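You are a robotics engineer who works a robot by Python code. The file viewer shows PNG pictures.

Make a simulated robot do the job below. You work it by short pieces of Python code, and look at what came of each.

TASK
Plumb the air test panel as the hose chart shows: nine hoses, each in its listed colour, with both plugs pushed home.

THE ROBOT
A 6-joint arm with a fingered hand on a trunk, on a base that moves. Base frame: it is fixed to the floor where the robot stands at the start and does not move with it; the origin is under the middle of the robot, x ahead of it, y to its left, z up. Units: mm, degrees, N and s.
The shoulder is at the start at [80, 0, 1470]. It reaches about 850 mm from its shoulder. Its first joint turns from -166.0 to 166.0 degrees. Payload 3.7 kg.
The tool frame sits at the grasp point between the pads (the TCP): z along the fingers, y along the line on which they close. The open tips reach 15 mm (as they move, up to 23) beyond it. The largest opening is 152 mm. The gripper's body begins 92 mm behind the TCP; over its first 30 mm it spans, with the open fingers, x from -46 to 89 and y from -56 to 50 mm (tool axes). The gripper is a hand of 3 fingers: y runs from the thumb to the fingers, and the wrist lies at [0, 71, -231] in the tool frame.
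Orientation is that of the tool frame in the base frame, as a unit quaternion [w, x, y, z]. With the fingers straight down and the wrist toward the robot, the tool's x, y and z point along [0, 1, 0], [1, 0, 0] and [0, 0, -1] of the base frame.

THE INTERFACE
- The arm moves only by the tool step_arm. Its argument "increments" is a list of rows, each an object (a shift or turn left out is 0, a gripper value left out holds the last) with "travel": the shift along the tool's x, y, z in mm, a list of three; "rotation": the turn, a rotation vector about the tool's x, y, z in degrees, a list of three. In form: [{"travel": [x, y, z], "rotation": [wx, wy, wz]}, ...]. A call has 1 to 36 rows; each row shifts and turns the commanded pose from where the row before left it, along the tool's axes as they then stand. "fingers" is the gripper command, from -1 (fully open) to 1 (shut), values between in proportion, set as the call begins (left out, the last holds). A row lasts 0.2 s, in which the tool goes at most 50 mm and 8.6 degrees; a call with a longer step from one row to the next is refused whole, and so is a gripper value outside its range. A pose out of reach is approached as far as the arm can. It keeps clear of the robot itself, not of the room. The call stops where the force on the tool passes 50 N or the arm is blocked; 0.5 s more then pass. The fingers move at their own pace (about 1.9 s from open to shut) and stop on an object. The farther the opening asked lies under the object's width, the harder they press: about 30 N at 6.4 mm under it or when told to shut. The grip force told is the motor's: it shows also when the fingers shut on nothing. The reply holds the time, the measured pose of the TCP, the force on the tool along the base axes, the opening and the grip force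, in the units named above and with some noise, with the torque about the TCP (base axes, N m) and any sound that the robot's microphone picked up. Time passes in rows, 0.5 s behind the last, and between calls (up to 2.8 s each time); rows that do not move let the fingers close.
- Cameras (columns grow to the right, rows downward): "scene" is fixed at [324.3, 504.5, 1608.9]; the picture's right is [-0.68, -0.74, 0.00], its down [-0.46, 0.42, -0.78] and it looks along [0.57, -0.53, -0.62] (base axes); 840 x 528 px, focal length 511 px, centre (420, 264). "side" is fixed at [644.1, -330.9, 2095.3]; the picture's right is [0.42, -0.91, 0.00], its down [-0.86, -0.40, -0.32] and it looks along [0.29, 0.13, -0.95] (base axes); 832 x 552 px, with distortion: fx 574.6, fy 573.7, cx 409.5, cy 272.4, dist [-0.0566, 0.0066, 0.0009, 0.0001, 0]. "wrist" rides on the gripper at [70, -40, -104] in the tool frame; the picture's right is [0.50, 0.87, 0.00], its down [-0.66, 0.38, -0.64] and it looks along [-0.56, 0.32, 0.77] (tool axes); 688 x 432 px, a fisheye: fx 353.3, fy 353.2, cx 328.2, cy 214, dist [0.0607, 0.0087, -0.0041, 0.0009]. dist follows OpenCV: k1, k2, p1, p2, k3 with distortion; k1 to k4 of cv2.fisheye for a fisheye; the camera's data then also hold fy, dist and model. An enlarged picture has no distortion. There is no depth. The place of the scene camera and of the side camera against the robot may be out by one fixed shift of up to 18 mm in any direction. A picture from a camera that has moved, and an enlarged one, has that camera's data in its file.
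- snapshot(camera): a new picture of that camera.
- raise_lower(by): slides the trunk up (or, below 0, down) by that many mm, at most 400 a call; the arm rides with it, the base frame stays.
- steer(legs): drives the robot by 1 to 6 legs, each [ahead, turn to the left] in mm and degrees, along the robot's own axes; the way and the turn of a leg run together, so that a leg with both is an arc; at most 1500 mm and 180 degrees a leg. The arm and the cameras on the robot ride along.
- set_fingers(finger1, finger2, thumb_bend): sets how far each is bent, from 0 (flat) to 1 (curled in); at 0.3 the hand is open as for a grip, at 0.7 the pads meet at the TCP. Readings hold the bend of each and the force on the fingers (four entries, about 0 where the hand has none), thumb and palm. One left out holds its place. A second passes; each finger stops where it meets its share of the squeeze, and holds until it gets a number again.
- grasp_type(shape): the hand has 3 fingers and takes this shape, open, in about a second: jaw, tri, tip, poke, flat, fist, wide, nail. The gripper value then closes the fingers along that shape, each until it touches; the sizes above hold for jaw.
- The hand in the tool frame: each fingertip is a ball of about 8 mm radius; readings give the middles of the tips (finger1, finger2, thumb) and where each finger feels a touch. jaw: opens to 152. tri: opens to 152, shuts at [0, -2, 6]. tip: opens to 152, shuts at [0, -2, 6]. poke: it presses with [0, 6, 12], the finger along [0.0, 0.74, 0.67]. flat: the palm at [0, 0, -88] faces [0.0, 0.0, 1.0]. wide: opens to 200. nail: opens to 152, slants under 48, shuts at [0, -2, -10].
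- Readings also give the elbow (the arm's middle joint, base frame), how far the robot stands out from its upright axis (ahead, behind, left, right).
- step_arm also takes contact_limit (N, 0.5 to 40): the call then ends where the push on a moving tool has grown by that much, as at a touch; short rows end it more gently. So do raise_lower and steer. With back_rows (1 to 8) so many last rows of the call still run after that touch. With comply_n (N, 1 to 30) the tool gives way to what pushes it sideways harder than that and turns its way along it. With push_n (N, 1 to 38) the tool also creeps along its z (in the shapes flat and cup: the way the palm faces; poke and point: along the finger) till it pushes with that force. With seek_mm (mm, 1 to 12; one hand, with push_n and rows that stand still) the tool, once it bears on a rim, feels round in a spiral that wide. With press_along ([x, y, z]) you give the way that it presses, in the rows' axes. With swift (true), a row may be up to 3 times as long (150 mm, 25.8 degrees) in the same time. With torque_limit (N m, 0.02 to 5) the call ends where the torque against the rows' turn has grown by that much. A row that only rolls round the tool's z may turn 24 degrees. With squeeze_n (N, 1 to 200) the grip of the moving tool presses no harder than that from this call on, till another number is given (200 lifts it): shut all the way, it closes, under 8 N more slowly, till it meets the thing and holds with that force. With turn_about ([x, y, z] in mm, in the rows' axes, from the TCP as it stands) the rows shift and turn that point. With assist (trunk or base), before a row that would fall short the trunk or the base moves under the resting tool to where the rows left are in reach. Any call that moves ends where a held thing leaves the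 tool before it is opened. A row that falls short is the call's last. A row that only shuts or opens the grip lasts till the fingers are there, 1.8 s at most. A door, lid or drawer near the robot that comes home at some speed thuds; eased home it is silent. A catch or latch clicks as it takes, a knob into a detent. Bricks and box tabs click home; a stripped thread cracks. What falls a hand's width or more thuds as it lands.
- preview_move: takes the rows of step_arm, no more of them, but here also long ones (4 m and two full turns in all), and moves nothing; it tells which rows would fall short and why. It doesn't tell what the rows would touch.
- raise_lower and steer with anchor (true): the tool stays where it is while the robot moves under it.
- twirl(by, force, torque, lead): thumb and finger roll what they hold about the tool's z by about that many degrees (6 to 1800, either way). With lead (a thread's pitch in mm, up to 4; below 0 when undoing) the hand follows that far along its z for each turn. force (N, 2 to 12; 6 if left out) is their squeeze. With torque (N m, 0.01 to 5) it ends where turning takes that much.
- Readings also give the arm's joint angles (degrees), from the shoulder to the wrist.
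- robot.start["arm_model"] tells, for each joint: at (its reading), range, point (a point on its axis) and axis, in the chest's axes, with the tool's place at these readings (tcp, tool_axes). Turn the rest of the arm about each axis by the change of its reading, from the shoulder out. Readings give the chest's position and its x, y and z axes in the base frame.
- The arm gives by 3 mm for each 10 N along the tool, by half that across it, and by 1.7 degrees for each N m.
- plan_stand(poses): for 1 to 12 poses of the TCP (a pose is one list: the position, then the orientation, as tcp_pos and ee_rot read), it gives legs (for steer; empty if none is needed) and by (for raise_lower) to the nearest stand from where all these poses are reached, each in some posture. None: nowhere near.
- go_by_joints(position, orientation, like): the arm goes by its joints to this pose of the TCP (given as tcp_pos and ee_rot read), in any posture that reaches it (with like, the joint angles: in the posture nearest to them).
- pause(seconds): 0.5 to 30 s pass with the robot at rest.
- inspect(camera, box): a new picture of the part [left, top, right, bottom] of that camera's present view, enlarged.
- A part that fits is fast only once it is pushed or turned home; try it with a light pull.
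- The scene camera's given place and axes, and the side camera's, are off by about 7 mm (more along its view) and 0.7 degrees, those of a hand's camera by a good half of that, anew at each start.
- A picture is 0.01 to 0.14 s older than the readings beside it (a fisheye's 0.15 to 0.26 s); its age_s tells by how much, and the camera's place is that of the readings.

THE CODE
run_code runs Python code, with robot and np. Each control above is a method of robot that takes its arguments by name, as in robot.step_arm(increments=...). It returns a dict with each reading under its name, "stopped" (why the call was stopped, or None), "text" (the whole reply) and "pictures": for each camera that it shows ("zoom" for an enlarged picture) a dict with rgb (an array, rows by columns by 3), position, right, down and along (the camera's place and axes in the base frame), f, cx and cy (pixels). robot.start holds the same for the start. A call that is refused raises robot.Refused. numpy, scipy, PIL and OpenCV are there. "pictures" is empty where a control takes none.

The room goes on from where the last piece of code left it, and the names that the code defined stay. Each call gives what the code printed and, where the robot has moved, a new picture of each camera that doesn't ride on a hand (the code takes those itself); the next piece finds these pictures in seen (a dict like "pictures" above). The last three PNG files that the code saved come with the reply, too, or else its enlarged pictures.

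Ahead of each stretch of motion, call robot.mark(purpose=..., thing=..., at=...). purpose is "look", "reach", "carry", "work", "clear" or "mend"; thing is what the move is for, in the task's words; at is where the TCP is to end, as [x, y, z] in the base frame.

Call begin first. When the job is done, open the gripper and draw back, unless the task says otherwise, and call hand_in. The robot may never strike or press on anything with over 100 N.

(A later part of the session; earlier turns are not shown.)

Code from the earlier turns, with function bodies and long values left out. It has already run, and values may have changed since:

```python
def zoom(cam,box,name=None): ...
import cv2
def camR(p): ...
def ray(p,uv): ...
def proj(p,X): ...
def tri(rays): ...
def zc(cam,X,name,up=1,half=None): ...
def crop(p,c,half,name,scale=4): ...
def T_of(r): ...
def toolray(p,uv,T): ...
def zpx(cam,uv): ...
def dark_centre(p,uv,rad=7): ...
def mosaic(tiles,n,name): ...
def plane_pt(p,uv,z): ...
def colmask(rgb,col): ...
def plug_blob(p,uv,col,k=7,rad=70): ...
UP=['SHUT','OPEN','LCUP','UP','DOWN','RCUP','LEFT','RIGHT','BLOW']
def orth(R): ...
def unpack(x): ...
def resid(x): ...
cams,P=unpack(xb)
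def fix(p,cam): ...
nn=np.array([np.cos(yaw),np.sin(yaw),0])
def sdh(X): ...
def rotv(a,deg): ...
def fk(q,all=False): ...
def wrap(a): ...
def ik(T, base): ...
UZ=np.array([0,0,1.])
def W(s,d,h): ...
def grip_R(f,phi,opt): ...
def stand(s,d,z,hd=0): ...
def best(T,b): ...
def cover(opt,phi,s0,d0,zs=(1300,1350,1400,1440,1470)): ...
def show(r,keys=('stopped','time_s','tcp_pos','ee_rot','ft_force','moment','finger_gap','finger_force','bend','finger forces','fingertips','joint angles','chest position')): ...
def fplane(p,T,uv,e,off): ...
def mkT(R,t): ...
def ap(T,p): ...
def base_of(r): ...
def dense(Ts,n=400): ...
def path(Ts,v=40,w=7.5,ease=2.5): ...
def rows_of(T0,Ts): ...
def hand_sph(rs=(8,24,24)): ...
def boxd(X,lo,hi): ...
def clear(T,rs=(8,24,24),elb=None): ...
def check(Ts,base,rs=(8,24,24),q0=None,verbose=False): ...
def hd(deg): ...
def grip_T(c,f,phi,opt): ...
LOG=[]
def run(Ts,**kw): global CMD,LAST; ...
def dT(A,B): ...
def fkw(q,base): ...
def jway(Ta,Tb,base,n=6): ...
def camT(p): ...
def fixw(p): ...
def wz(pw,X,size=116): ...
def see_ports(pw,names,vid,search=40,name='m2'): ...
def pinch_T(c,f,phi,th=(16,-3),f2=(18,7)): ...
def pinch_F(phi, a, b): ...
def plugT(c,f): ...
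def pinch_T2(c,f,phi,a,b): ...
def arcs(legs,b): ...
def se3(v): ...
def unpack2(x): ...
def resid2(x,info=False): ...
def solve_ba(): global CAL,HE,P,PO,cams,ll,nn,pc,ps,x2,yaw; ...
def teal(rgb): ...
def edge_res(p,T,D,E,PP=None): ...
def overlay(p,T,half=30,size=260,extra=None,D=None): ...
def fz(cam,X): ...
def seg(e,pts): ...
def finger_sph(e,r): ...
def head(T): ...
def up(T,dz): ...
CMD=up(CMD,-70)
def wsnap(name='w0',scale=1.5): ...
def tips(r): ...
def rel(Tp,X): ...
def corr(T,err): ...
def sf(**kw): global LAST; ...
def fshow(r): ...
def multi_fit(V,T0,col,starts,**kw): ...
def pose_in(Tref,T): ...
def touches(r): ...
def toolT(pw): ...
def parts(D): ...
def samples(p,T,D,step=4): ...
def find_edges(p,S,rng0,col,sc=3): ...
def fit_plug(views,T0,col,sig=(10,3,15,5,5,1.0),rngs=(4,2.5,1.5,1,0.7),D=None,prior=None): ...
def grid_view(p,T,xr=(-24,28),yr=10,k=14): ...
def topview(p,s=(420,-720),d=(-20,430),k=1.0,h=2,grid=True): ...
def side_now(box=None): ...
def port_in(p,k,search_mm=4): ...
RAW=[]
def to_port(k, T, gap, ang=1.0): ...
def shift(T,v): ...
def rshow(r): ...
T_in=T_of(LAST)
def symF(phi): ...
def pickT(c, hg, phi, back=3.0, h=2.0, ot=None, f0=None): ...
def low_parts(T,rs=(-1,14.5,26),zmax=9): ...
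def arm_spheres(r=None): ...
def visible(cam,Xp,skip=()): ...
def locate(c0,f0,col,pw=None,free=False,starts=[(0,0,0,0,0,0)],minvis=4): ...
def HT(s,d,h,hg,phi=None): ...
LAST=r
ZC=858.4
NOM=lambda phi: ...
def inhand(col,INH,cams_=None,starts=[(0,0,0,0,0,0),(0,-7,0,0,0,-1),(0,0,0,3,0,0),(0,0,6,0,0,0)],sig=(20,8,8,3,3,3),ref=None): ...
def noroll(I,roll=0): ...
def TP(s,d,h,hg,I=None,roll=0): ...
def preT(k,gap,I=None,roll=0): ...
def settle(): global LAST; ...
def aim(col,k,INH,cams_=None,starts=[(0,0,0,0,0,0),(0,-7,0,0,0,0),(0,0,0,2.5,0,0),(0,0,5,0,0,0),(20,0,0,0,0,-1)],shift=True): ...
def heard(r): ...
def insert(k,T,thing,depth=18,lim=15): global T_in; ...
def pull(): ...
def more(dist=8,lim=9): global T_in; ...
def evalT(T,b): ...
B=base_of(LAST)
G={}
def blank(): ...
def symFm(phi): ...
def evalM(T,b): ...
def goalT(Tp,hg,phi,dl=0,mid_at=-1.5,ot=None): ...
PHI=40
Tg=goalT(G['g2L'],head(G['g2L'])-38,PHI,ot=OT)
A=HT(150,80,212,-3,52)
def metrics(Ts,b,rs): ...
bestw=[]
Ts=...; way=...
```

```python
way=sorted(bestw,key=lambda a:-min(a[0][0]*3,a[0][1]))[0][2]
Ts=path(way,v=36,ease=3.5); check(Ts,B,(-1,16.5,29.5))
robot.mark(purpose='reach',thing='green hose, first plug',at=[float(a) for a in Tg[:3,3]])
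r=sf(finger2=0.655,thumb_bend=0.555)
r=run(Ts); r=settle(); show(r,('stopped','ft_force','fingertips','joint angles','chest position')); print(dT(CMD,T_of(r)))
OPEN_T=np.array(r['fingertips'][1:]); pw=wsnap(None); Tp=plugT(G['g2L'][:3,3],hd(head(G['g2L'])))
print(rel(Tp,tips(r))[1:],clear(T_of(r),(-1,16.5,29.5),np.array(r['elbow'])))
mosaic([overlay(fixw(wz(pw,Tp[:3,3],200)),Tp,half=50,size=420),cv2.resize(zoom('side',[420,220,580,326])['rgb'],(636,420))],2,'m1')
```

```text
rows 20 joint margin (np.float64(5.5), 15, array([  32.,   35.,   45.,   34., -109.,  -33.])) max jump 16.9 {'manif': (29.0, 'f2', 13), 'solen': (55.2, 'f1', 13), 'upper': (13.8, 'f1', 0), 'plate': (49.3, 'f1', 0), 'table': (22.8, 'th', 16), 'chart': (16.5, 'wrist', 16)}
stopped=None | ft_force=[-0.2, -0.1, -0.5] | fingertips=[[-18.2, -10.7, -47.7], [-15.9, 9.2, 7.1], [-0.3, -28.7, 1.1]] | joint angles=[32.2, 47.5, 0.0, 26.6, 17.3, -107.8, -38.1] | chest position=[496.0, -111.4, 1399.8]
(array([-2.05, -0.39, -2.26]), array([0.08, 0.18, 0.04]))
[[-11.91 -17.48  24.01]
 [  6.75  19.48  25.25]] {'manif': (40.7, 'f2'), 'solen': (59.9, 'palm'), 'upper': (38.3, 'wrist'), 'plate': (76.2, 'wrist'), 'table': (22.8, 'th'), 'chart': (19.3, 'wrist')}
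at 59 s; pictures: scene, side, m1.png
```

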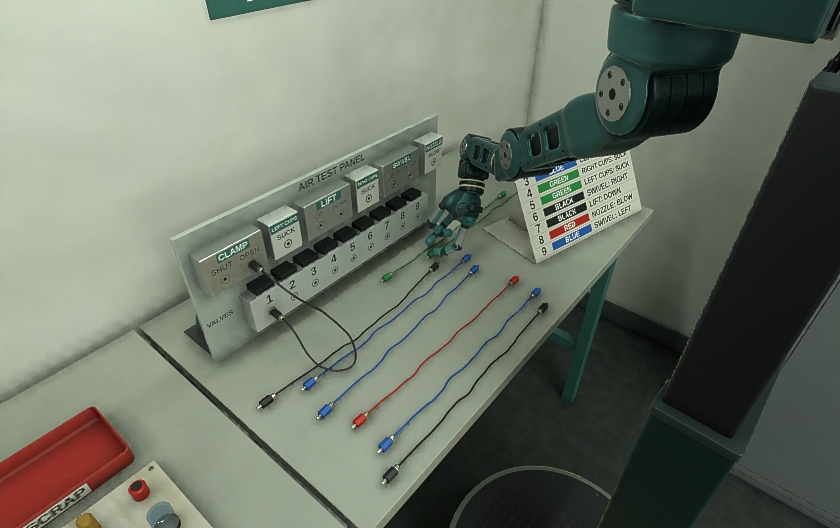

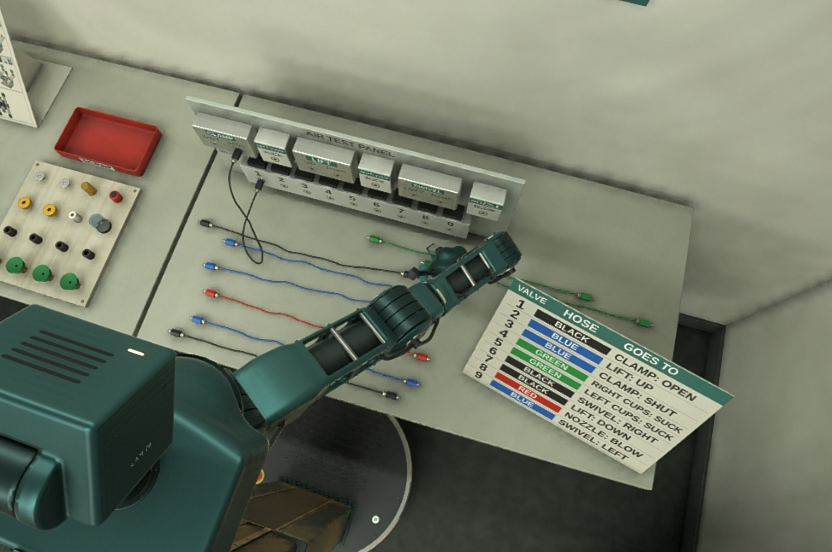

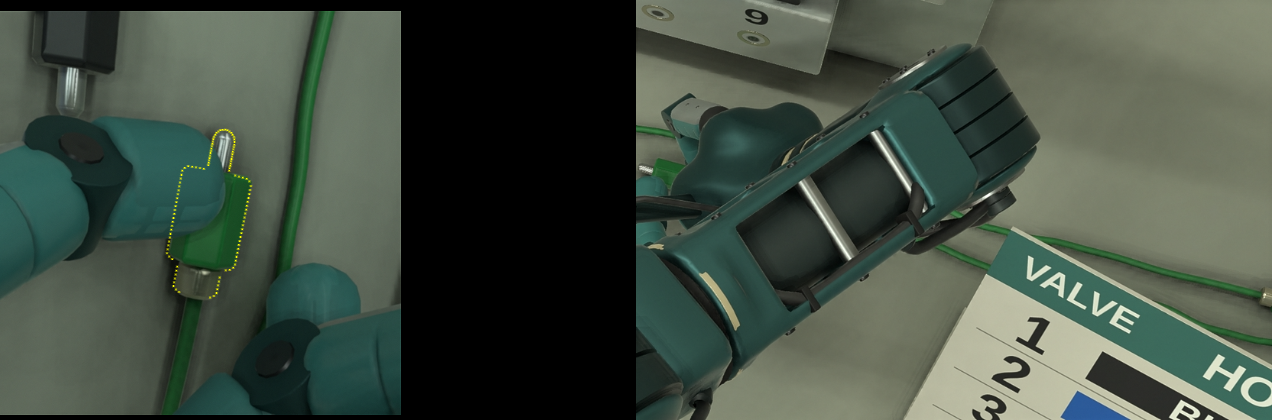

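```python
def trunk(by,**kw):
    global CMD,LAST,B
    z0=LAST['chest position'][2]; r=robot.raise_lower(by=float(by),**kw); LAST=r; LOG.append(r)
    if not kw.get('anchor'): CMD=up(CMD,by if not r['stopped'] else r['chest position'][2]-z0)
    B=base_of(r); return r
dz=tips(LAST)[1:,2].min()-ZC+2.5; print(dz)
r=trunk(-dz); rshow(r); print(rel(Tp,tips(r))[1:],tips(r)[1:,2]-ZC)
def pinch(col,Tp=None):
    r=sf(finger2=0.78,thumb_bend=0.66); rshow(r)
    I0=symF(PHI)@mkT(np.eye(3),[3,0,-5.5])
    return inhand(col,I0,starts=[(0,0,y,x,0,0) for y in(0,12) for x in(-3,0,3.5)],sig=(20,8,10,3,3,3))
if abs(rel(Tp,tips(r))[1:,1].mean())<3.5 and r['ft_force'][2]<12:
    INH,T,pw,V=pinch('g')
```

```text
23.31295539594828
stop:  | F(n,l,z) [ 0.65 -0.39  2.1 ] | grip 2.4 0.0 | tips [[-14.1, 8.2, 6.2], [0.0, -27.1, -0.8]] | ['touch: [-, [-15.1, 3.8, 15.1], -]']
[[ -9.59 -16.1    4.09]
 [  6.62  18.93   6.06]] [0.9  2.87]
stop:  | F(n,l,z) [-0.5   0.78  5.9 ] | grip 18.6 19.6 | tips [[-11.9, 7.5, 3.5], [-0.3, -11.2, 3.7]] | ['mean force: [-0.34, 0.15, 4.12]', 'touch: [-, [-11.1, 1.3, 6.0], [-3.3, -7.8, 9.1]]']
in hand: moved pos [-2.35  0.23 -1.08] yaw -0.7 pitch(nose down) 2.7 roll -2.0 ['side', 'scene'] [44, 31, 38] [0.19, 0.09, 0.14] [44.0, 39.6, 32.6]
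   vs sym pos [ 0.65  0.23 -6.58] yaw -0.7 pitch(nose down) 2.7 roll -2.0 | touch [[-1.1, -7.1, 4.4], [2.4, 4.8, 4.0]]
at 61 s; pictures: scene, side, m1.png
```

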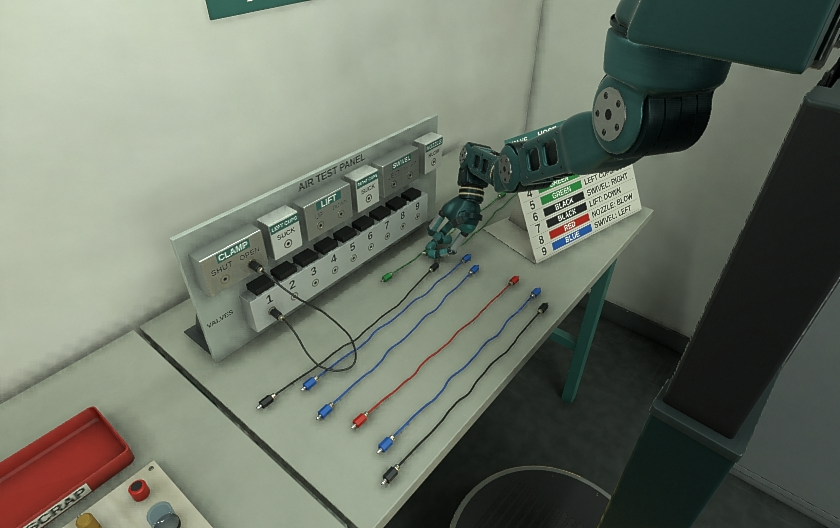

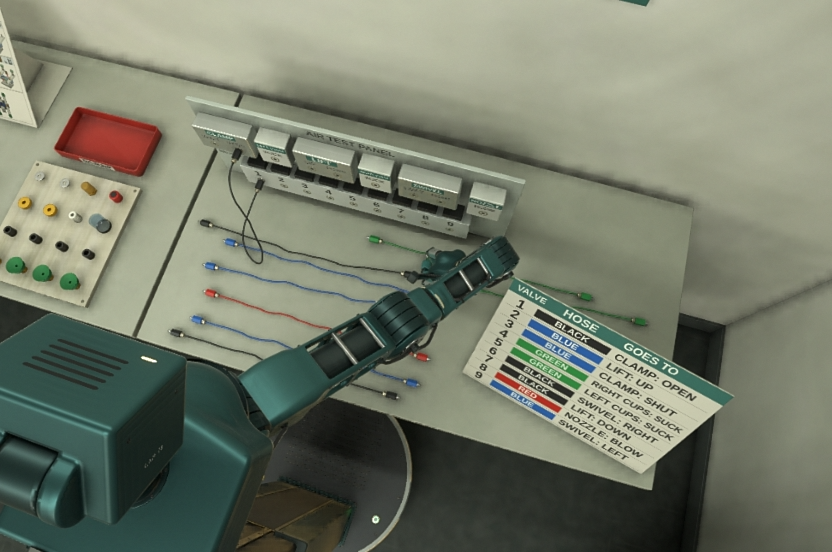

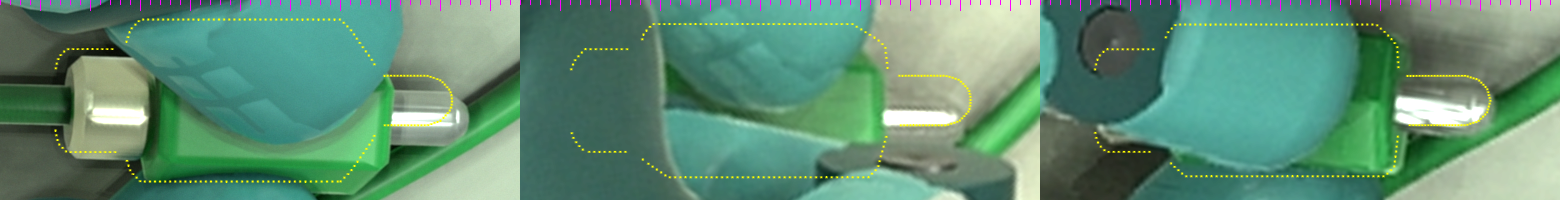

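```python
def TPp(s,d,h,hg,nose=0,I=None): return plugT(W(s,d,h),hd(hg)*np.cos(np.radians(nose))+UZ*np.sin(np.radians(nose)))@np.linalg.inv(noroll(INH if I is None else I))
T0=toolT(pw)@symF(PHI)@mkT(np.eye(3),[2,0,-6])
T,inf,sc=multi_fit(V,T0,'g',[(0,p_,y,x,0,0) for y in(-8,0) for x in(0,1.5) for p_ in(0,5)],sig=(20,8,10,3,3,3),rngs=(2.5,1.5,1,.7,.5)); INH=np.linalg.inv(toolT(pw))@T; print(sc,pose_in(symF(PHI),INH),sdh(T[:3,3]),head(T))
mosaic([grid_view(p,T,k=10) for p in V],3,'m1')
C1=up(CMD,30); B1=B[:3]+(B[3]+30,); hg0=head(T)
way=[C1,TPp(-160,48,36,hg0+2,10),TPp(-90,46,44,40,18),TPp(20,58,62,38,14),TPp(122,66,72,36,4),TPp(80,72,76,15,0),preT('5',10)]
Ts=path(way,v=30,w=6); check(Ts,B1,(-1,12,12)); print([int(ik(T_,B1)[0][0][4]) for T_ in Ts]); print(clear(preT('5',-9),(-1,12,12)))
```

```text
[38.9, 38.4, 38.2, 35.2, 35.1, 33.8, 32.6, 30.5] pos [ 3.67 -3.32 -7.36] yaw -0.4 pitch(nose down) -2.5 roll -11.2 [-195.2    56.62    8.31] 51.43066946881581
rows 22 joint margin (np.float64(3.1), 3, array([  30.,   34.,   48.,   32., -112.,  -33.])) max jump 13.8 {'manif': (24.4, 'f2', 21), 'solen': (23.5, 'f1', 21), 'upper': (34.7, 'f1', 21), 'plate': (58.5, 'f1', 21), 'table': (34.8, 'f2', 0), 'chart': (18.9, 'wrist', 0)}
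[-107, -106, -109, -111, -111, -111, -110, -110, -110, -108, -107, -107, -106, -107, -105, -104, -102, -100, -99, -97, -97, -97]
{'manif': (5.4, 'f2'), 'solen': (4.6, 'f1'), 'upper': (18.2, 'f1'), 'plate': (39.5, 'f1'), 'table': (74.7, 'f2'), 'chart': (257.3, 'wrist')}
at 61 s; pictures: m1.png
```

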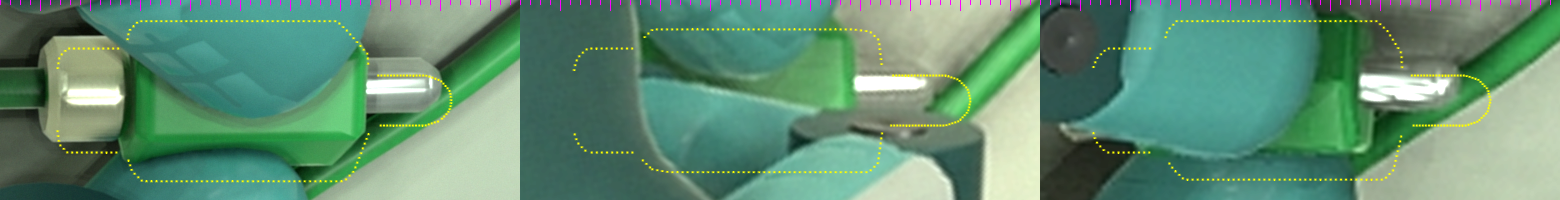

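```python
def teal(rgb):
    f=rgb.astype(float); R,G,B_=f[...,0],f[...,1],f[...,2]
    return ((G-R)>0.2*G)&((B_-R)>0.55*(G-R))&(G>=B_*0.9)&(G>18)
def cem_score(p,C,Fv,blur):
    key='_b%.2f'%blur; sc=p['f']/np.linalg.norm(C.mean(0)-p['position'])
    if key not in p: p[key]=cv2.GaussianBlur(np.log(p['rgb'].astype(np.float32)+25)*100,(0,0),max(.7,blur*sc))
    if '_tf' not in p: p['_tf']=cv2.dilate(cv2.morphologyEx(teal(p['rgb']).astype(np.uint8),cv2.MORPH_OPEN,np.ones((5,5),np.uint8)),np.ones((2,2),np.uint8)).astype(np.float32)
    v=p['position']-C; v/=np.linalg.norm(v,axis=1)[:,None]; s=np.cross(v,Fv); s/=np.linalg.norm(s,axis=1)[:,None]; g=np.cross(s,v); cv=(v*Fv).sum(1)[:,None]; sv_=np.sqrt(1-cv**2)
    pts=[];nr=[];wt=[]
    for sg in(1,-1):
        for x in np.arange(13.5,18.6,1): pts.append(C+x*Fv+sg*2.5*s); nr.append(sg*s); wt.append(1)
        for x in np.arange(-17,-11.9,1): pts.append(C+x*Fv+sg*5.2*s); nr.append(sg*s); wt.append(.8)
        for a in np.radians([35,50]): # rear rim of the collar
            pts.append(C-17.7*Fv+4.9*(sg*np.sin(a+.3)*s-np.cos(a+.3)*g*np.abs(cv))); n_=-g*.9+sg*s*.4; nr.append(n_); wt.append(.7)
    for a in np.radians([-65,-45,-22,0,22,45,65]):
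        n_=np.cos(a)*g+np.sin(a)*s; pts.append(C+18.5*Fv+2.45*n_); nr.append(n_); wt.append(1.1)
    pts=np.stack(pts,1); nr=np.stack(nr,1); wt=np.array(wt); dl=max(blur*1.2,.8/sc)
    def look(img,off):
        uv=proj(p,(pts+off*nr).reshape(-1,3)).reshape(len(C),-1,2).astype(np.float32); return cv2.remap(img,uv[...,0],uv[...,1],cv2.INTER_LINEAR,borderMode=cv2.BORDER_REPLICATE)
    a,b,c=look(p[key],-dl),look(p[key],dl),look(p[key],3*dl)
    e=np.linalg.norm(a-b,axis=2); o=np.linalg.norm(c-b,axis=2); oc=np.maximum(look(p['_tf'],-dl-.3),0)
    val=np.tanh(e/14)*(1-.85*o/(o+.6*e+6))
    return ((val*(1-oc)+.3*oc)*wt).sum(1)
def cem(V,T0,sig=(2.5,2,2,7,7),seed=0):
    rng=np.random.default_rng(seed); sig=np.array(sig,float); out=[]
    def pose(X):
        C=ap(T0,X[:,:3]); d=np.stack([np.ones(len(X)),np.tan(np.radians(X[:,3])),np.tan(np.radians(X[:,4]))],1); d/=np.linalg.norm(d,axis=1)[:,None]; return C,d@T0[:3,:3].T
    X=rng.normal(size=(9000,5))*sig
    for blur,k,sd in((.6,.0,None),(.45,60,.3),(.3,40,.17),(.2,25,.08),(.14,12,.04),(.14,6,.02)):
        if sd: X=X[np.argsort(-S)[:k]]; X=np.vstack([X,X[rng.integers(0,k,4000)]+rng.normal(size=(4000,5))*np.array([2.2,2,2,7,7])*sd])
        C,Fv=pose(X); S=sum(cem_score(p,C,Fv,blur)*(1.4 if i==0 else 1) for i,p in enumerate(V))-.35*((X/sig)**2).sum(1)
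    i=S.argmax(); f=Fv[i]; u=np.cross(f,T0[:3,1]); u/=np.linalg.norm(u)
    return mkT(np.array([f,np.cross(u,f),u]).T,C[i]),[round(float(cem_score(p,C[i:i+1],Fv[i:i+1],.14)[0]),1) for p in V]
import time; t0=time.time()
for p in V:
    for k in[k for k in p if k.startswith('_')]: p.pop(k)
T,sc=cem(V,T0); INH=np.linalg.inv(toolT(pw))@T; print(time.time()-t0,sc,pose_in(symF(PHI),INH),sdh(T[:3,3]),head(T))
mosaic([grid_view(p,T,k=10) for p in V],3,'m1')
```

```text
1.8010258674621582 [19.2, 9.7, 16.4] pos [ 2.04 -0.65 -5.9 ] yaw -0.9 pitch(nose down) 0.7 roll -0.0 [-194.83   59.72    9.77] 50.91996932223974
at 61 s; pictures: m1.png
```

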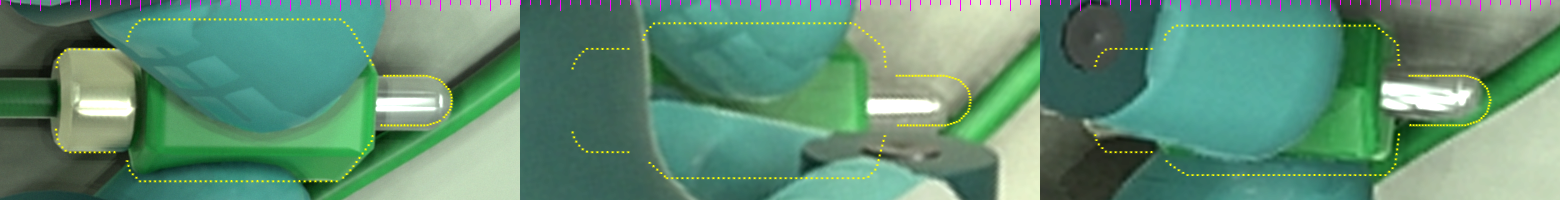

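```python
robot.mark(purpose='carry',thing='green hose, first plug to valve 5',at=[float(a) for a in preT('5',8)[:3,3]])
r=trunk(30); rshow(r)
assert r['finger forces'][1]>10
way=[CMD,TPp(-160,49,37,hg0+2,10),TPp(-90,46,44,40,19),TPp(20,58,62,38,14),TPp(122,66,72,36,4),TPp(80,72,76,15,0),preT('5',9)]
Ts=path(way,v=30,w=6); check(Ts,B,(-1,12,12))
r=run(Ts); r=settle(); rshow(r); print(dT(CMD,T_of(r)))
def aim(col,k,INH,cams_=None,shift=True,sig=(2,1.5,1.5,4,6)):
    pw=wsnap(None); Tt=toolT(pw); T0=Tt@noroll(INH); mid=(T0[:3,3]+P[k])/2
    if cams_ is None: cams_=[c for c in('side','scene') if visible(c,ap(T0,[19,0,0]),skip=('f2',))>-4]
    raw=wz(pw,mid,150); V=[fixw(raw)]+[fz(c,mid) for c in cams_]; RAW[:]=[raw]
    for p in V:
        try:
            c,c0,sc=port_in(p,k,2.5); e=(c-c0)/sc; print(' port off',e,end=';')
            if shift and np.linalg.norm(e)<2.2: p['cx']+=c[0]-c0[0]; p['cy']+=c[1]-c0[1]
        except Exception as ex: print(' port not found',end=';')
    Tk=plugT(P[k],nn); print(cams_); R_=[]
    for seed in(0,1):
        T,sc=cem(V,T0,sig,seed); R_.append((sum(sc),T)); print('  ',sc,'to port:',pose_in(Tk,T)[:-9],'TIP',rel(Tk,ap(T,[21,0,0])))
    T=max(R_,key=lambda a:a[0])[1]; I=np.linalg.inv(Tt)@T; print(' vs sym',pose_in(symF(PHI),I))
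    mosaic([grid_view(p,T,xr=(-22,38),yr=10,k=10) for p in V],2,'m1')
    return I,T,pw,V
INH1,T,pw,V=aim('g','5',INH)
```

```text
stop:  | F(n,l,z) [-0.19  0.83  0.4 ] | grip 14.7 15.4 | tips [[-11.9, 7.5, 3.5], [0.5, -10.4, 3.9]] | ['touch: [-, [-10.5, 1.7, 7.4], [-5.1, -7.5, 10.4]]']
row 2 unreachable
rows 22 joint margin (np.float64(5.5), 4, array([  31.,   31.,   49.,   37., -109.,  -34.])) max jump 17.9 {'manif': (22.0, 'f2', 21), 'solen': (24.6, 'f1', 21), 'upper': (37.2, 'wrist', 0), 'plate': (59.6, 'f1', 21), 'table': (34.5, 'f2', 3), 'chart': (18.0, 'wrist', 0)}
stop:  | F(n,l,z) [ 0.78  0.5  -0.1 ] | grip 14.8 15.4 | tips [[-11.9, 7.5, 3.5], [0.5, -10.4, 3.9]] | ['mean force: [0.01, 0.08, -0.18]', 'touch: [-, [-10.7, 2.1, 6.9], [-4.8, -8.3, 11.0]]']
(array([  -2.33, -174.87,  -39.3 ]), array([ 4.17, -5.38, 52.83]))
 port not found; port off [-0.04  0.1 ]; port off [-0.09 -0.02];['side', 'scene']
   [0.4, 20.6, 17.6] to port: pos [ -53.72 -172.39  -38.99] yaw 50.1 pitch(nose down) -8.2 TIP [ -40.39 -156.45  -35.98]
   [0.4, 20.7, 17.6] to port: pos [ -53.71 -172.4   -39.08] yaw 50.2 pitch(nose down) -8.6 TIP [ -40.41 -156.46  -35.94]
 vs sym pos [ 1.55 -1.66 -7.04] yaw -3.7 pitch(nose down) -1.2 roll 0.0
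at 64 s; pictures: scene, side, m1.png
```

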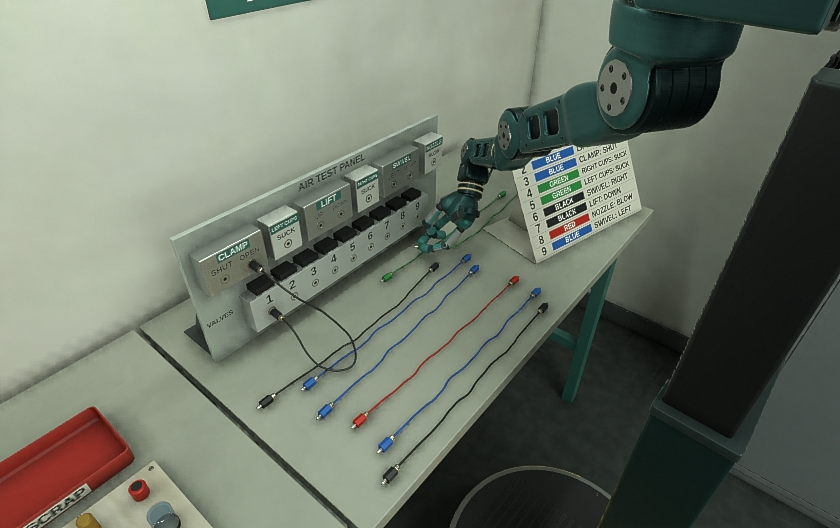

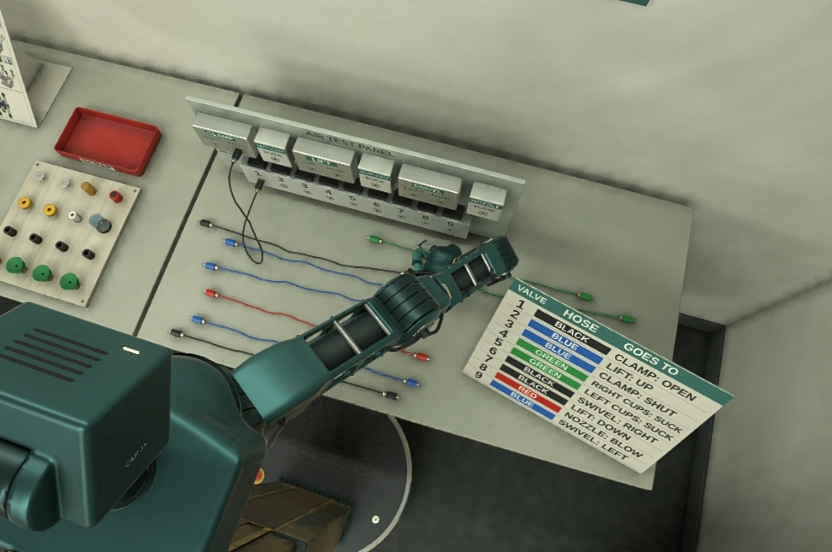

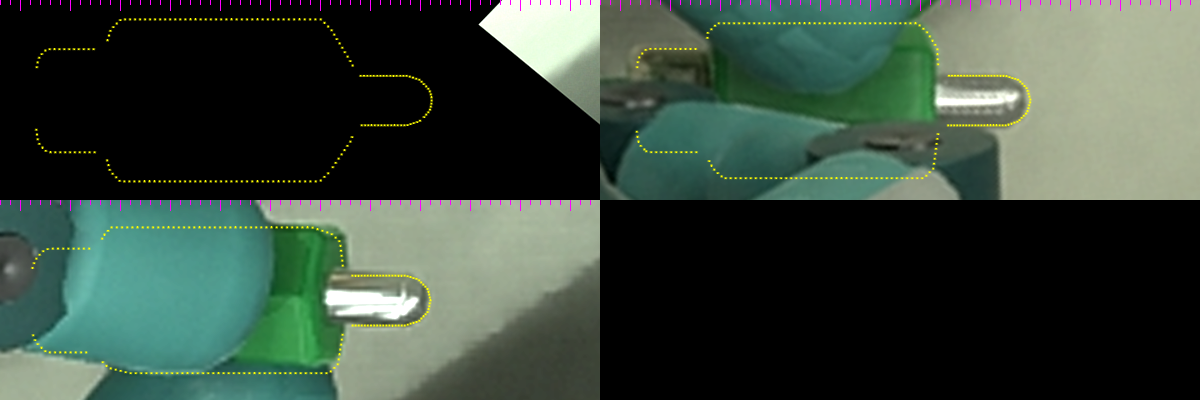

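```python
print(LOG[-1]['text'][-700:])
def check(Ts,base,rs=(-1,12,12),q0=None,verbose=False,minm=2.0,minc=3.0):
    worst={};mm=(999,None);jump=0;qp=q0;ok=True
    for i,T in enumerate(Ts):
        r=ik(T,base)
        if not r: print('row',i,'unreachable'); ok=False; continue
        q,m,elb=r[0]; m=min(m,q[2]-12)
        if m<mm[0]: mm=(round(float(m),1),i,q.round(0).tolist())
        if qp is not None: jump=max(jump,np.abs(q-qp).max())
        qp=q
        if verbose: print(i,q.round(0))
        for k,v in clear(T,rs,elb).items():
            if k not in worst or v[0]<worst[k][0]: worst[k]=v+(i,)
    ok=ok and mm[0]>minm and jump<25 and all(v[0]>(minc if k!='table' else -6) for k,v in worst.items())
    print('OK' if ok else 'NOT OK','rows',len(Ts),'margin',mm,'jump',round(jump,1),{k:v for k,v in worst.items() if v[0]<25}); return ok
def run(Ts,**kw):
    global CMD,LAST,B
    for i in range(0,len(Ts),36):
        part=Ts[i:i+36]
        r=robot.step_arm(increments=rows_of(CMD,part),**kw); LAST=r; LOG.append(r); B=base_of(r)
        if r['stopped']: CMD=T_of(r); print('STOPPED',r['stopped']); break
        if np.linalg.norm(T_of(r)[:3,3]-part[-1][:3,3])>(22 if np.linalg.norm(r['ft_force'])>3 else 7): CMD=T_of(r); raise RuntimeError('fell short: '+r['text'][-400:])
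        CMD=part[-1]
    return r
CMD=T_of(LAST); B=base_of(LAST); print(LAST['joint angles'],B)
INH,T,pw,V=inhand('g',INH,cams_=()); Tt=toolT(pw); V=[fixw(wz(pw,T[:3,3],130)),fz('side',T[:3,3]),fz('scene',T[:3,3])]
T,sc=cem(V,Tt@noroll(INH)); INH=np.linalg.inv(Tt)@T; print(sc,pose_in(symF(PHI),INH),sdh(T[:3,3]),head(T)); mosaic([grid_view(p,T,k=10) for p in V],3,'m1')
way=[CMD,TPp(-135,54,38,44,12),TPp(-80,50,44,38,18),TPp(20,58,62,38,14),TPp(122,66,72,36,4),TPp(80,72,76,15,0),preT('5',9)]
Ts=path(way,v=30,w=6); ok=check(Ts,B)
```

```text
68, 0.69]
finger forces: [0.0, 14.7, 0.0, 0.0, 15.3, 0.0]
fingertips: [[-18.2, -10.7, -47.7], [-11.9, 7.5, 3.5], [0.5, -10.4, 3.9]]
touch: [-, [-11.5, 2.1, 7.1], [-5.3, -7.8, 11.1]]
joint angles: [32.3, 52.3, 0.0, 11.9, 21.4, -99.7, -46.3]
elbow: [837.1, -239.7, 1227.1]
out of reach, approached as far as the arm can: row 3 (row 3: the arm is stretched; short by 9.0 mm and 3.0 degrees)
joints allow a turn about the tool's z of: [0.0, 0.0]
trunk travel left (down, up): [-767.0, 73.0]
robot x, y, heading: [494.4, -113.0, 5.7]
stands out: [571.0, 268.0, 304.0, 334.0]
chest position: [495.0, -110.7, 1407.0]
chest axes: [[0.9951, 0.0991, 0.0003], [-0.0991, 0.9951, -0.0002], [-0.0003, 0.0001, 1.0]]
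[32.3, 52.3, 0.0, 12.0, 21.4, -99.8, -46.2] (495.4, -111.0, np.float64(5.687218973762803), 1407.0)
in hand: moved pos [-0.27  0.91  0.83] yaw -4.6 pitch(nose down) -4.2 roll 8.0 () [56] [0.11] [43.9, 43.8, 41.9]
   vs sym pos [ 1.79  0.26 -5.07] yaw -5.4 pitch(nose down) -3.4 roll 7.9 | touch [[-0.1, -7.0, 4.0], [1.1, 4.6, -0.9]]
[16.0, 20.3, 17.0] pos [ 1.52 -1.91 -8.68] yaw -3.0 pitch(nose down) -4.8 roll 0.1 [-172.4    53.4    34.49] 50.77394048930671
NOT OK rows 20 margin (-0.2, 2, [28.0, 29.0, 60.0, 32.0, -115.0, -24.0]) jump 16.2 {'manif': (20.4, 'f2', 19), 'solen': (17.8, 'f1', 19), 'chart': (21.0, 'wrist', 0)}
at 64 s; pictures: m1.png
```

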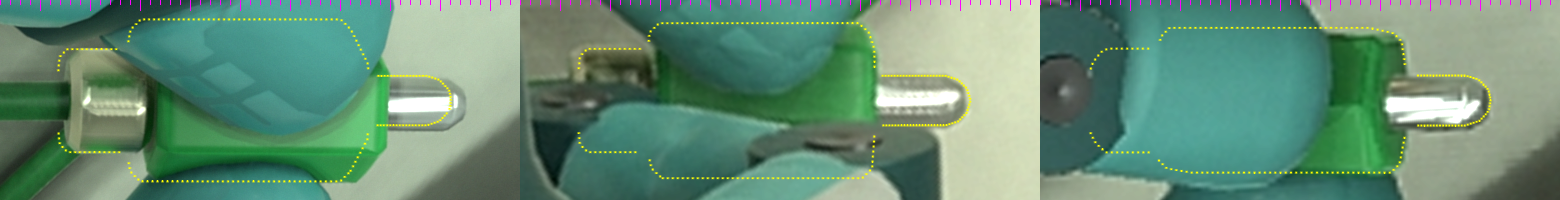

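```python
INH=symF(PHI)@se3(np.array([0,-4,-3,1.8,-.3,-6.]))
way=[CMD,TPp(-135,50,38,45,17),TPp(-80,46,44,38,24),TPp(20,56,62,38,19),TPp(122,66,72,36,7),TPp(80,72,76,15,2),preT('5',9)]
Ts=path(way,v=30,w=6); assert check(Ts,B)
r=run(Ts); r=settle(); rshow(r); print(dT(CMD,T_of(r)))
INH1,T,pw,V=aim('g','5',INH)
```

```text
OK rows 20 margin (4.3, 2, [31.0, 31.0, 51.0, 35.0, -111.0, -32.0]) jump 12.6 {'manif': (20.9, 'f2', 19), 'solen': (18.9, 'f1', 19), 'chart': (19.5, 'wrist', 0)}
stop:  | F(n,l,z) [-0.49 -0.64  0.3 ] | grip 14.7 14.9 | tips [[-11.9, 7.5, 3.5], [0.5, -10.4, 3.9]] | ['mean force: [-0.07, 0.05, 0.02]', 'touch: [-, [-11.6, 2.3, 8.0], [-4.6, -8.1, 11.1]]']
(array([-4.18, -0.42,  0.5 ]), array([-0.03, -0.15,  0.2 ]))
 port off [0.32 0.35]; port off [-0.08 -0.02];['scene']
   [18.4, 5.6] to port: pos [-33.79   0.6    1.96] yaw -2.4 pitch(nose down) -0.1  TIP [-12.81  -0.26   2.  ]
   [18.3, 6.1] to port: pos [-33.73   0.53   1.85] yaw -2.6 pitch(nose down) 0.3  TIP [-12.75  -0.41   1.74]
 vs sym pos [ 2.28 -0.07 -6.25] yaw -5.9 pitch(nose down) -3.6 roll 0.4
at 69 s; pictures: scene, side, m1.png
```

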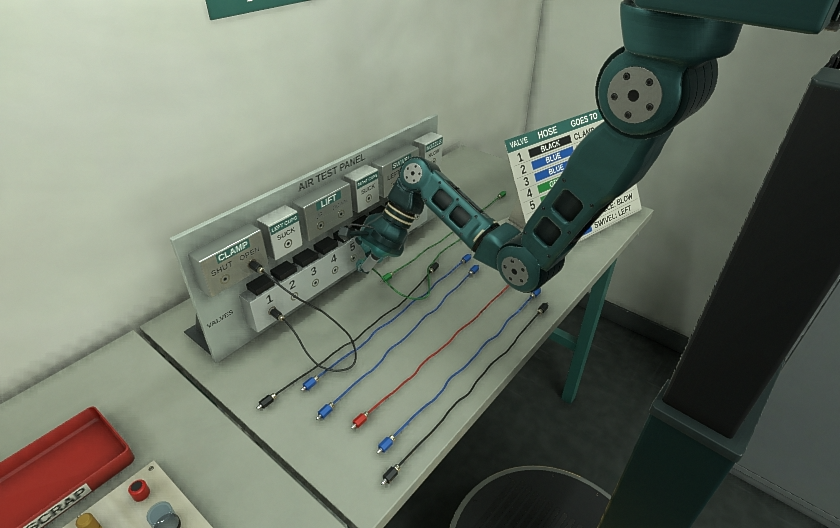

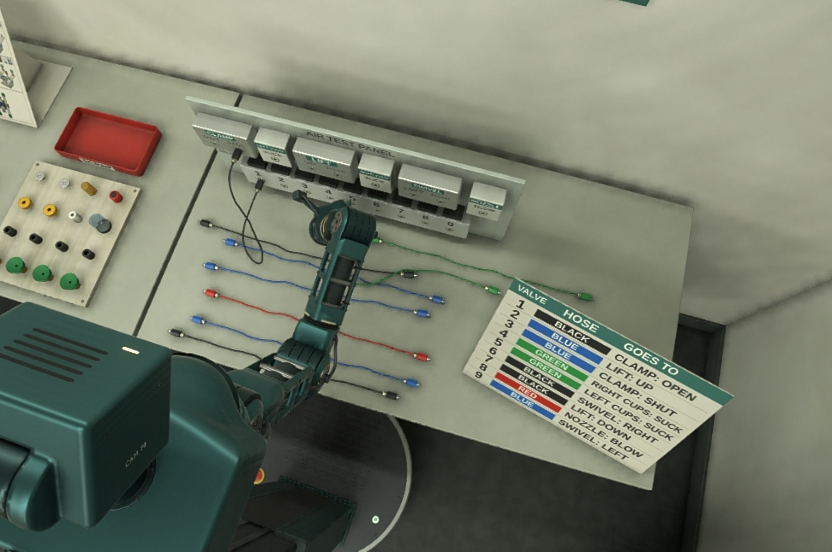

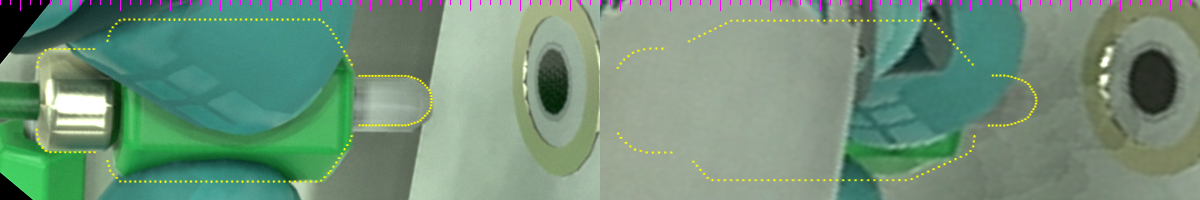

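```python
Tg=to_port('5',T,3); print(clear(shift(Tg,12.5*nn+(T_of(LAST)[:3,3]-CMD[:3,3])),(-1,12,12)))
r=run(path([CMD,Tg],v=5,w=2.5,ease=1.5)); r=settle()
INH2,T,pw,V=aim('g','5',INH1,cams_=('side','scene'),sig=(1,.7,1,2,3))
```

```text
{'manif': (2.4, 'f2'), 'solen': (1.2, 'f1'), 'upper': (16.6, 'f1'), 'plate': (36.2, 'f1'), 'table': (71.9, 'f2'), 'chart': (246.1, 'wrist')}
 port off [-0.99  0.59]; port off [2.94 2.02]; port off [-0.31 -0.19];('side', 'scene')
   [19.0, 13.8, 9.5] to port: pos [-20.88   0.04  -1.09] yaw -2.3 pitch(nose down) 1.1 TIP [ 0.1  -0.81 -1.49]
   [19.0, 13.7, 9.5] to port: pos [-20.9    0.03  -1.09] yaw -2.3 pitch(nose down) 1.1 TIP [ 0.08 -0.8  -1.48]
 vs sym pos [ 3.95 -0.92 -5.82] yaw -8.0 pitch(nose down) -2.4 roll 0.5
at 70 s; pictures: scene, side, m1.png
```

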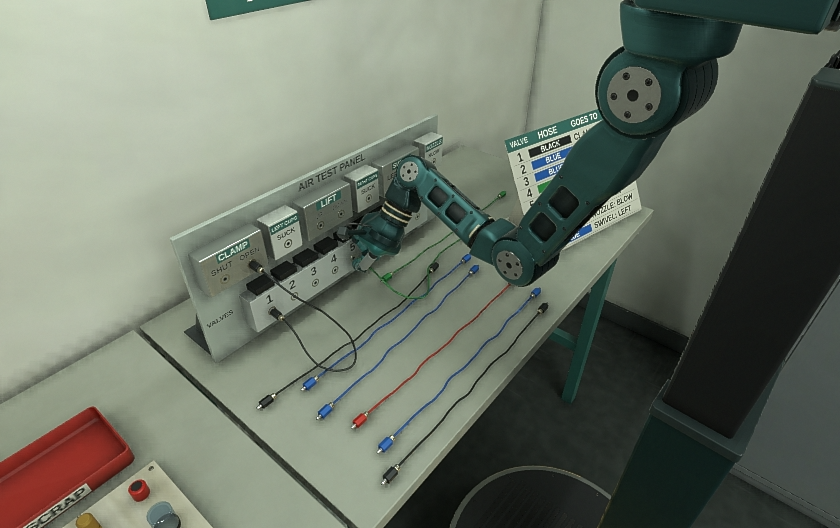

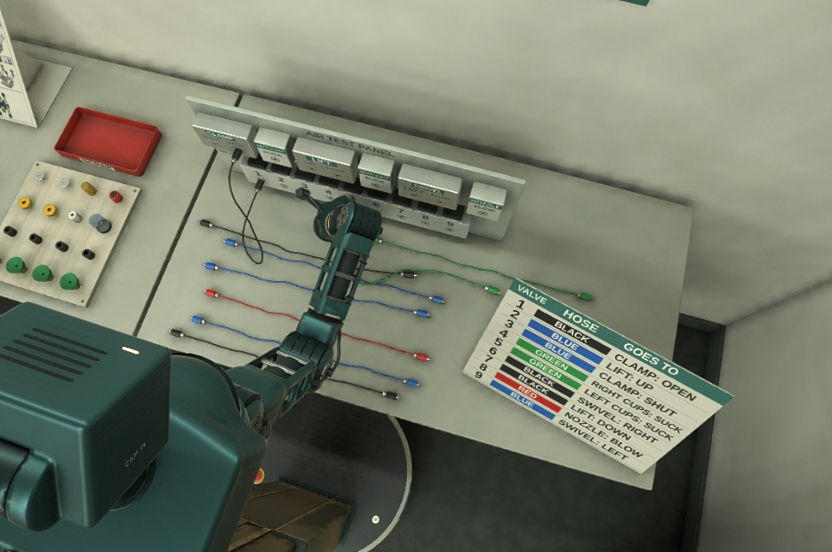

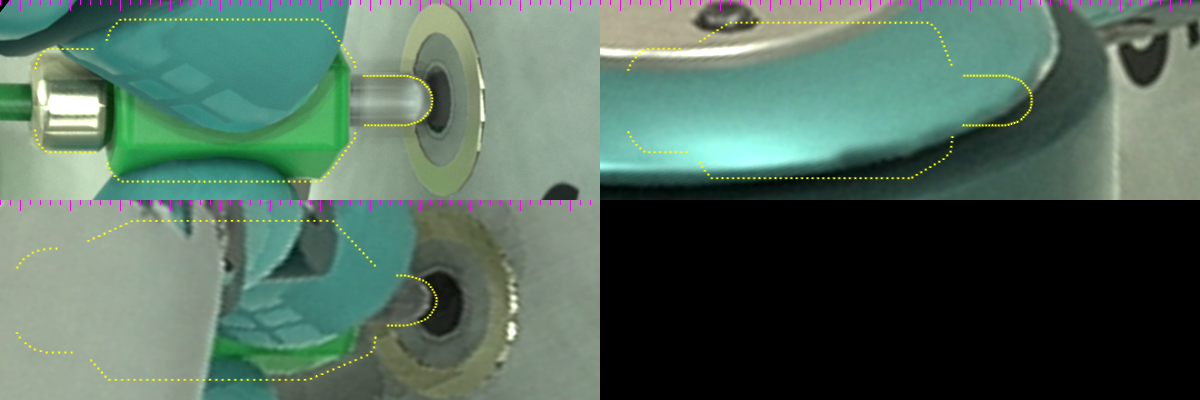

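```python
INH2,T,pw,V=aim('g','5',INH1,cams_=('scene',),sig=(1,.6,1,2,3),shift=False)
```

```text
port off [-1.    0.52]; port off [-0.31 -0.19];('scene',)
   [17.6, 9.8] to port: pos [-22.12   0.65  -0.48] yaw -1.5 pitch(nose down) -0.6 TIP [-1.13  0.09 -0.26]
   [19.2, 8.9] to port: pos [-22.8    0.63  -0.48] yaw -0.2 pitch(nose down) -2.5 TIP [-1.82  0.57  0.43]
 vs sym pos [ 2.06 -0.15 -5.33] yaw -5.9 pitch(nose down) -6.0 roll 0.4
at 70 s; pictures: m1.png
```

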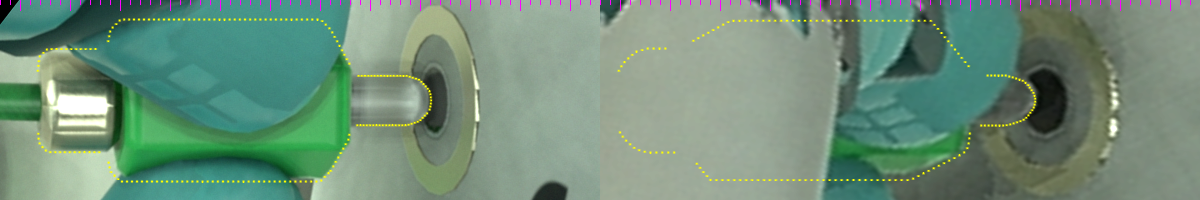

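```python
def insert(k,T,thing,depth=23,lim=17,ang=1.0):
    global T_in
    robot.mark(purpose='work',thing='push %s home in %s'%(thing,k if k in UP else 'valve '+k),at=[float(a) for a in (T_of(LAST)[:3,3]+P[k]+9*nn-ap(T,[21,0,0]))])
    Tb=T_of(LAST); gap=-(ap(T,[21,0,0])-P[k])@nn
    Tg=to_port(k,T,1,ang); Ts=path([CMD,to_port(k,T,2,ang)],v=3.5,w=2.5,ease=0) if gap>3 else [to_port(k,T,gap,ang)]
    Ts+=[shift(Tg,nn*a) for a in np.arange(1,depth+.1,2.2)]
    r=run(Ts,contact_limit=lim); rshow(r); T_in=T_of(r); print('f1 force',r['finger forces'][0],'tip depth by TCP',round((T_in[:3,3]-Tb[:3,3])@nn-gap,1))
    return bool(heard(r))
ok=insert('5',T,'green plug',ang=0)
if ok: ok=pull()
print(ok)
INH3,T,pw,V=aim('g','5',INH2,cams_=(),shift=False)
```

```text
STOPPED stopped in row 12: the force on the tool changed by as much as was asked; the commanded pose now lies on the row's line, as far along as the tool got
stop: stopped in row 12: the force on the tool changed by as much  | F(n,l,z) [-3.18  1.76  1.5 ] | grip 15.2 17.8 | tips [[-11.9, 7.5, 3.5], [-0.2, -10.4, 4.1]] | ['touch: [-, [-11.6, 2.7, 7.6], [-4.2, -8.1, 10.5]]']
f1 force 0.1 tip depth by TCP 9.1
False
 port off [ 0.14 -0.48];()
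   [10.1] to port: pos [-10.93   1.92   0.08] yaw 7.6 pitch(nose down) 6.8 TIP [ 9.74  4.66 -2.41]
   [11.6] to port: pos [-15.09   0.6   -1.17] yaw -2.6 pitch(nose down) -1.2 TIP [ 5.88 -0.34 -0.74]
 vs sym pos [-2.66 -0.05 -6.91] yaw -8.7 pitch(nose down) -5.4 roll 0.9
at 73 s; pictures: scene, side, m1.png
```

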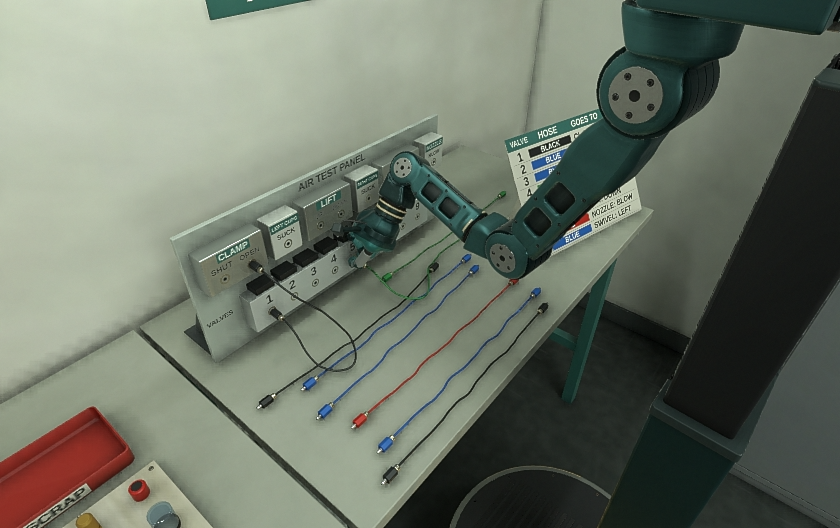

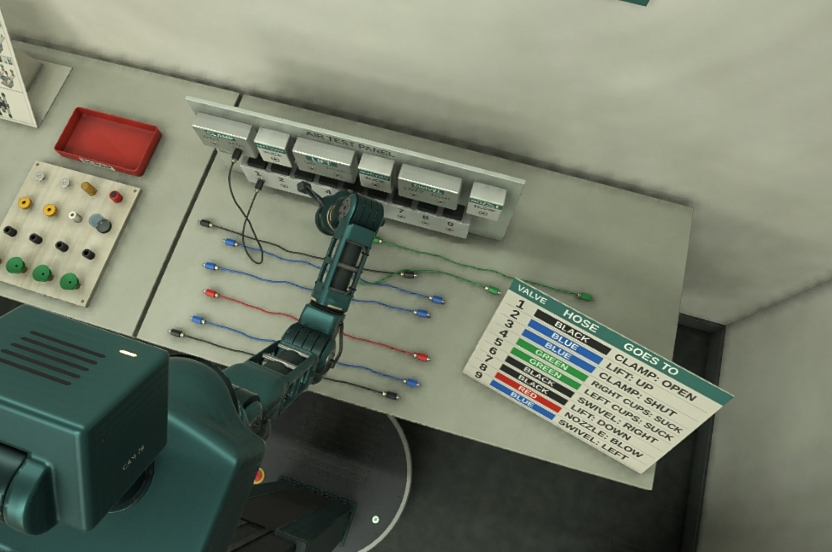

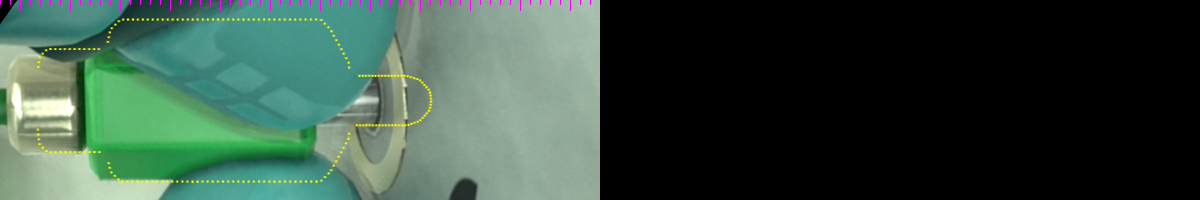

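```python
T,sc=cem(V,toolT(pw)@symF(PHI)@se3(np.array([0,-5,-6,-5.5,0,-6.5])),sig=(1.5,.7,1,2,3)); INH=np.linalg.inv(toolT(pw))@T; print(sc,pose_in(symF(PHI),INH),pose_in(plugT(P['5'],nn),T))
ERR=np.zeros(3)
Td=TP(8,72,7.2,4)
robot.mark(purpose='mend',thing='green plug: set down to grip anew',at=[float(a) for a in Td[:3,3]])
way=[CMD,shift(CMD,-16*nn),TP(4,56,50,2),up(Td,9)]
Ts=path(way,v=20,w=5,ease=1.5)+[up(Td,4),up(Td,1),up(Td,-1)]; assert check(Ts,B,minc=-3)
r=run(Ts); rshow(r); print(tips(r)[1:,2]-ZC)
pw=wsnap(None); V=[fixw(wz(pw,(toolT(pw)@INH)[:3,3],130))]; T,sc=cem(V,toolT(pw)@INH,sig=(1.5,.7,1,3,4)); print(sc,sdh(T[:3,3]),head(T)); mosaic([grid_view(p,T,k=10) for p in V],3,'m1')
```

```text
[15.4] pos [-5.64  0.91 -6.41] yaw -6.7 pitch(nose down) -8.2 roll 0.4 pos [-18.11   1.25  -0.45] yaw -0.6 pitch(nose down) -3.9 roll -0.1
OK rows 9 margin (11.6, 2, [3.0, 16.0, 90.0, 36.0, -103.0, 46.0]) jump 3.1 {'manif': (7.3, 'f2', 0), 'solen': (5.6, 'f1', 0), 'upper': (20.1, 'f1', 0), 'table': (3.5, 'f2', 8)}
stop:  | F(n,l,z) [1.09 0.55 5.4 ] | grip 18.0 16.7 | tips [[-11.9, 7.5, 3.5], [0.3, -9.8, 4.0]] | ['touch: [-, [-11.2, 1.5, 8.4], [-3.1, -6.7, 9.5]]']
[5.33 5.75]
[14.9] [ 5.07 65.84 10.86] 5.441765588137043
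at 75 s; pictures: scene, side, m1.png
```

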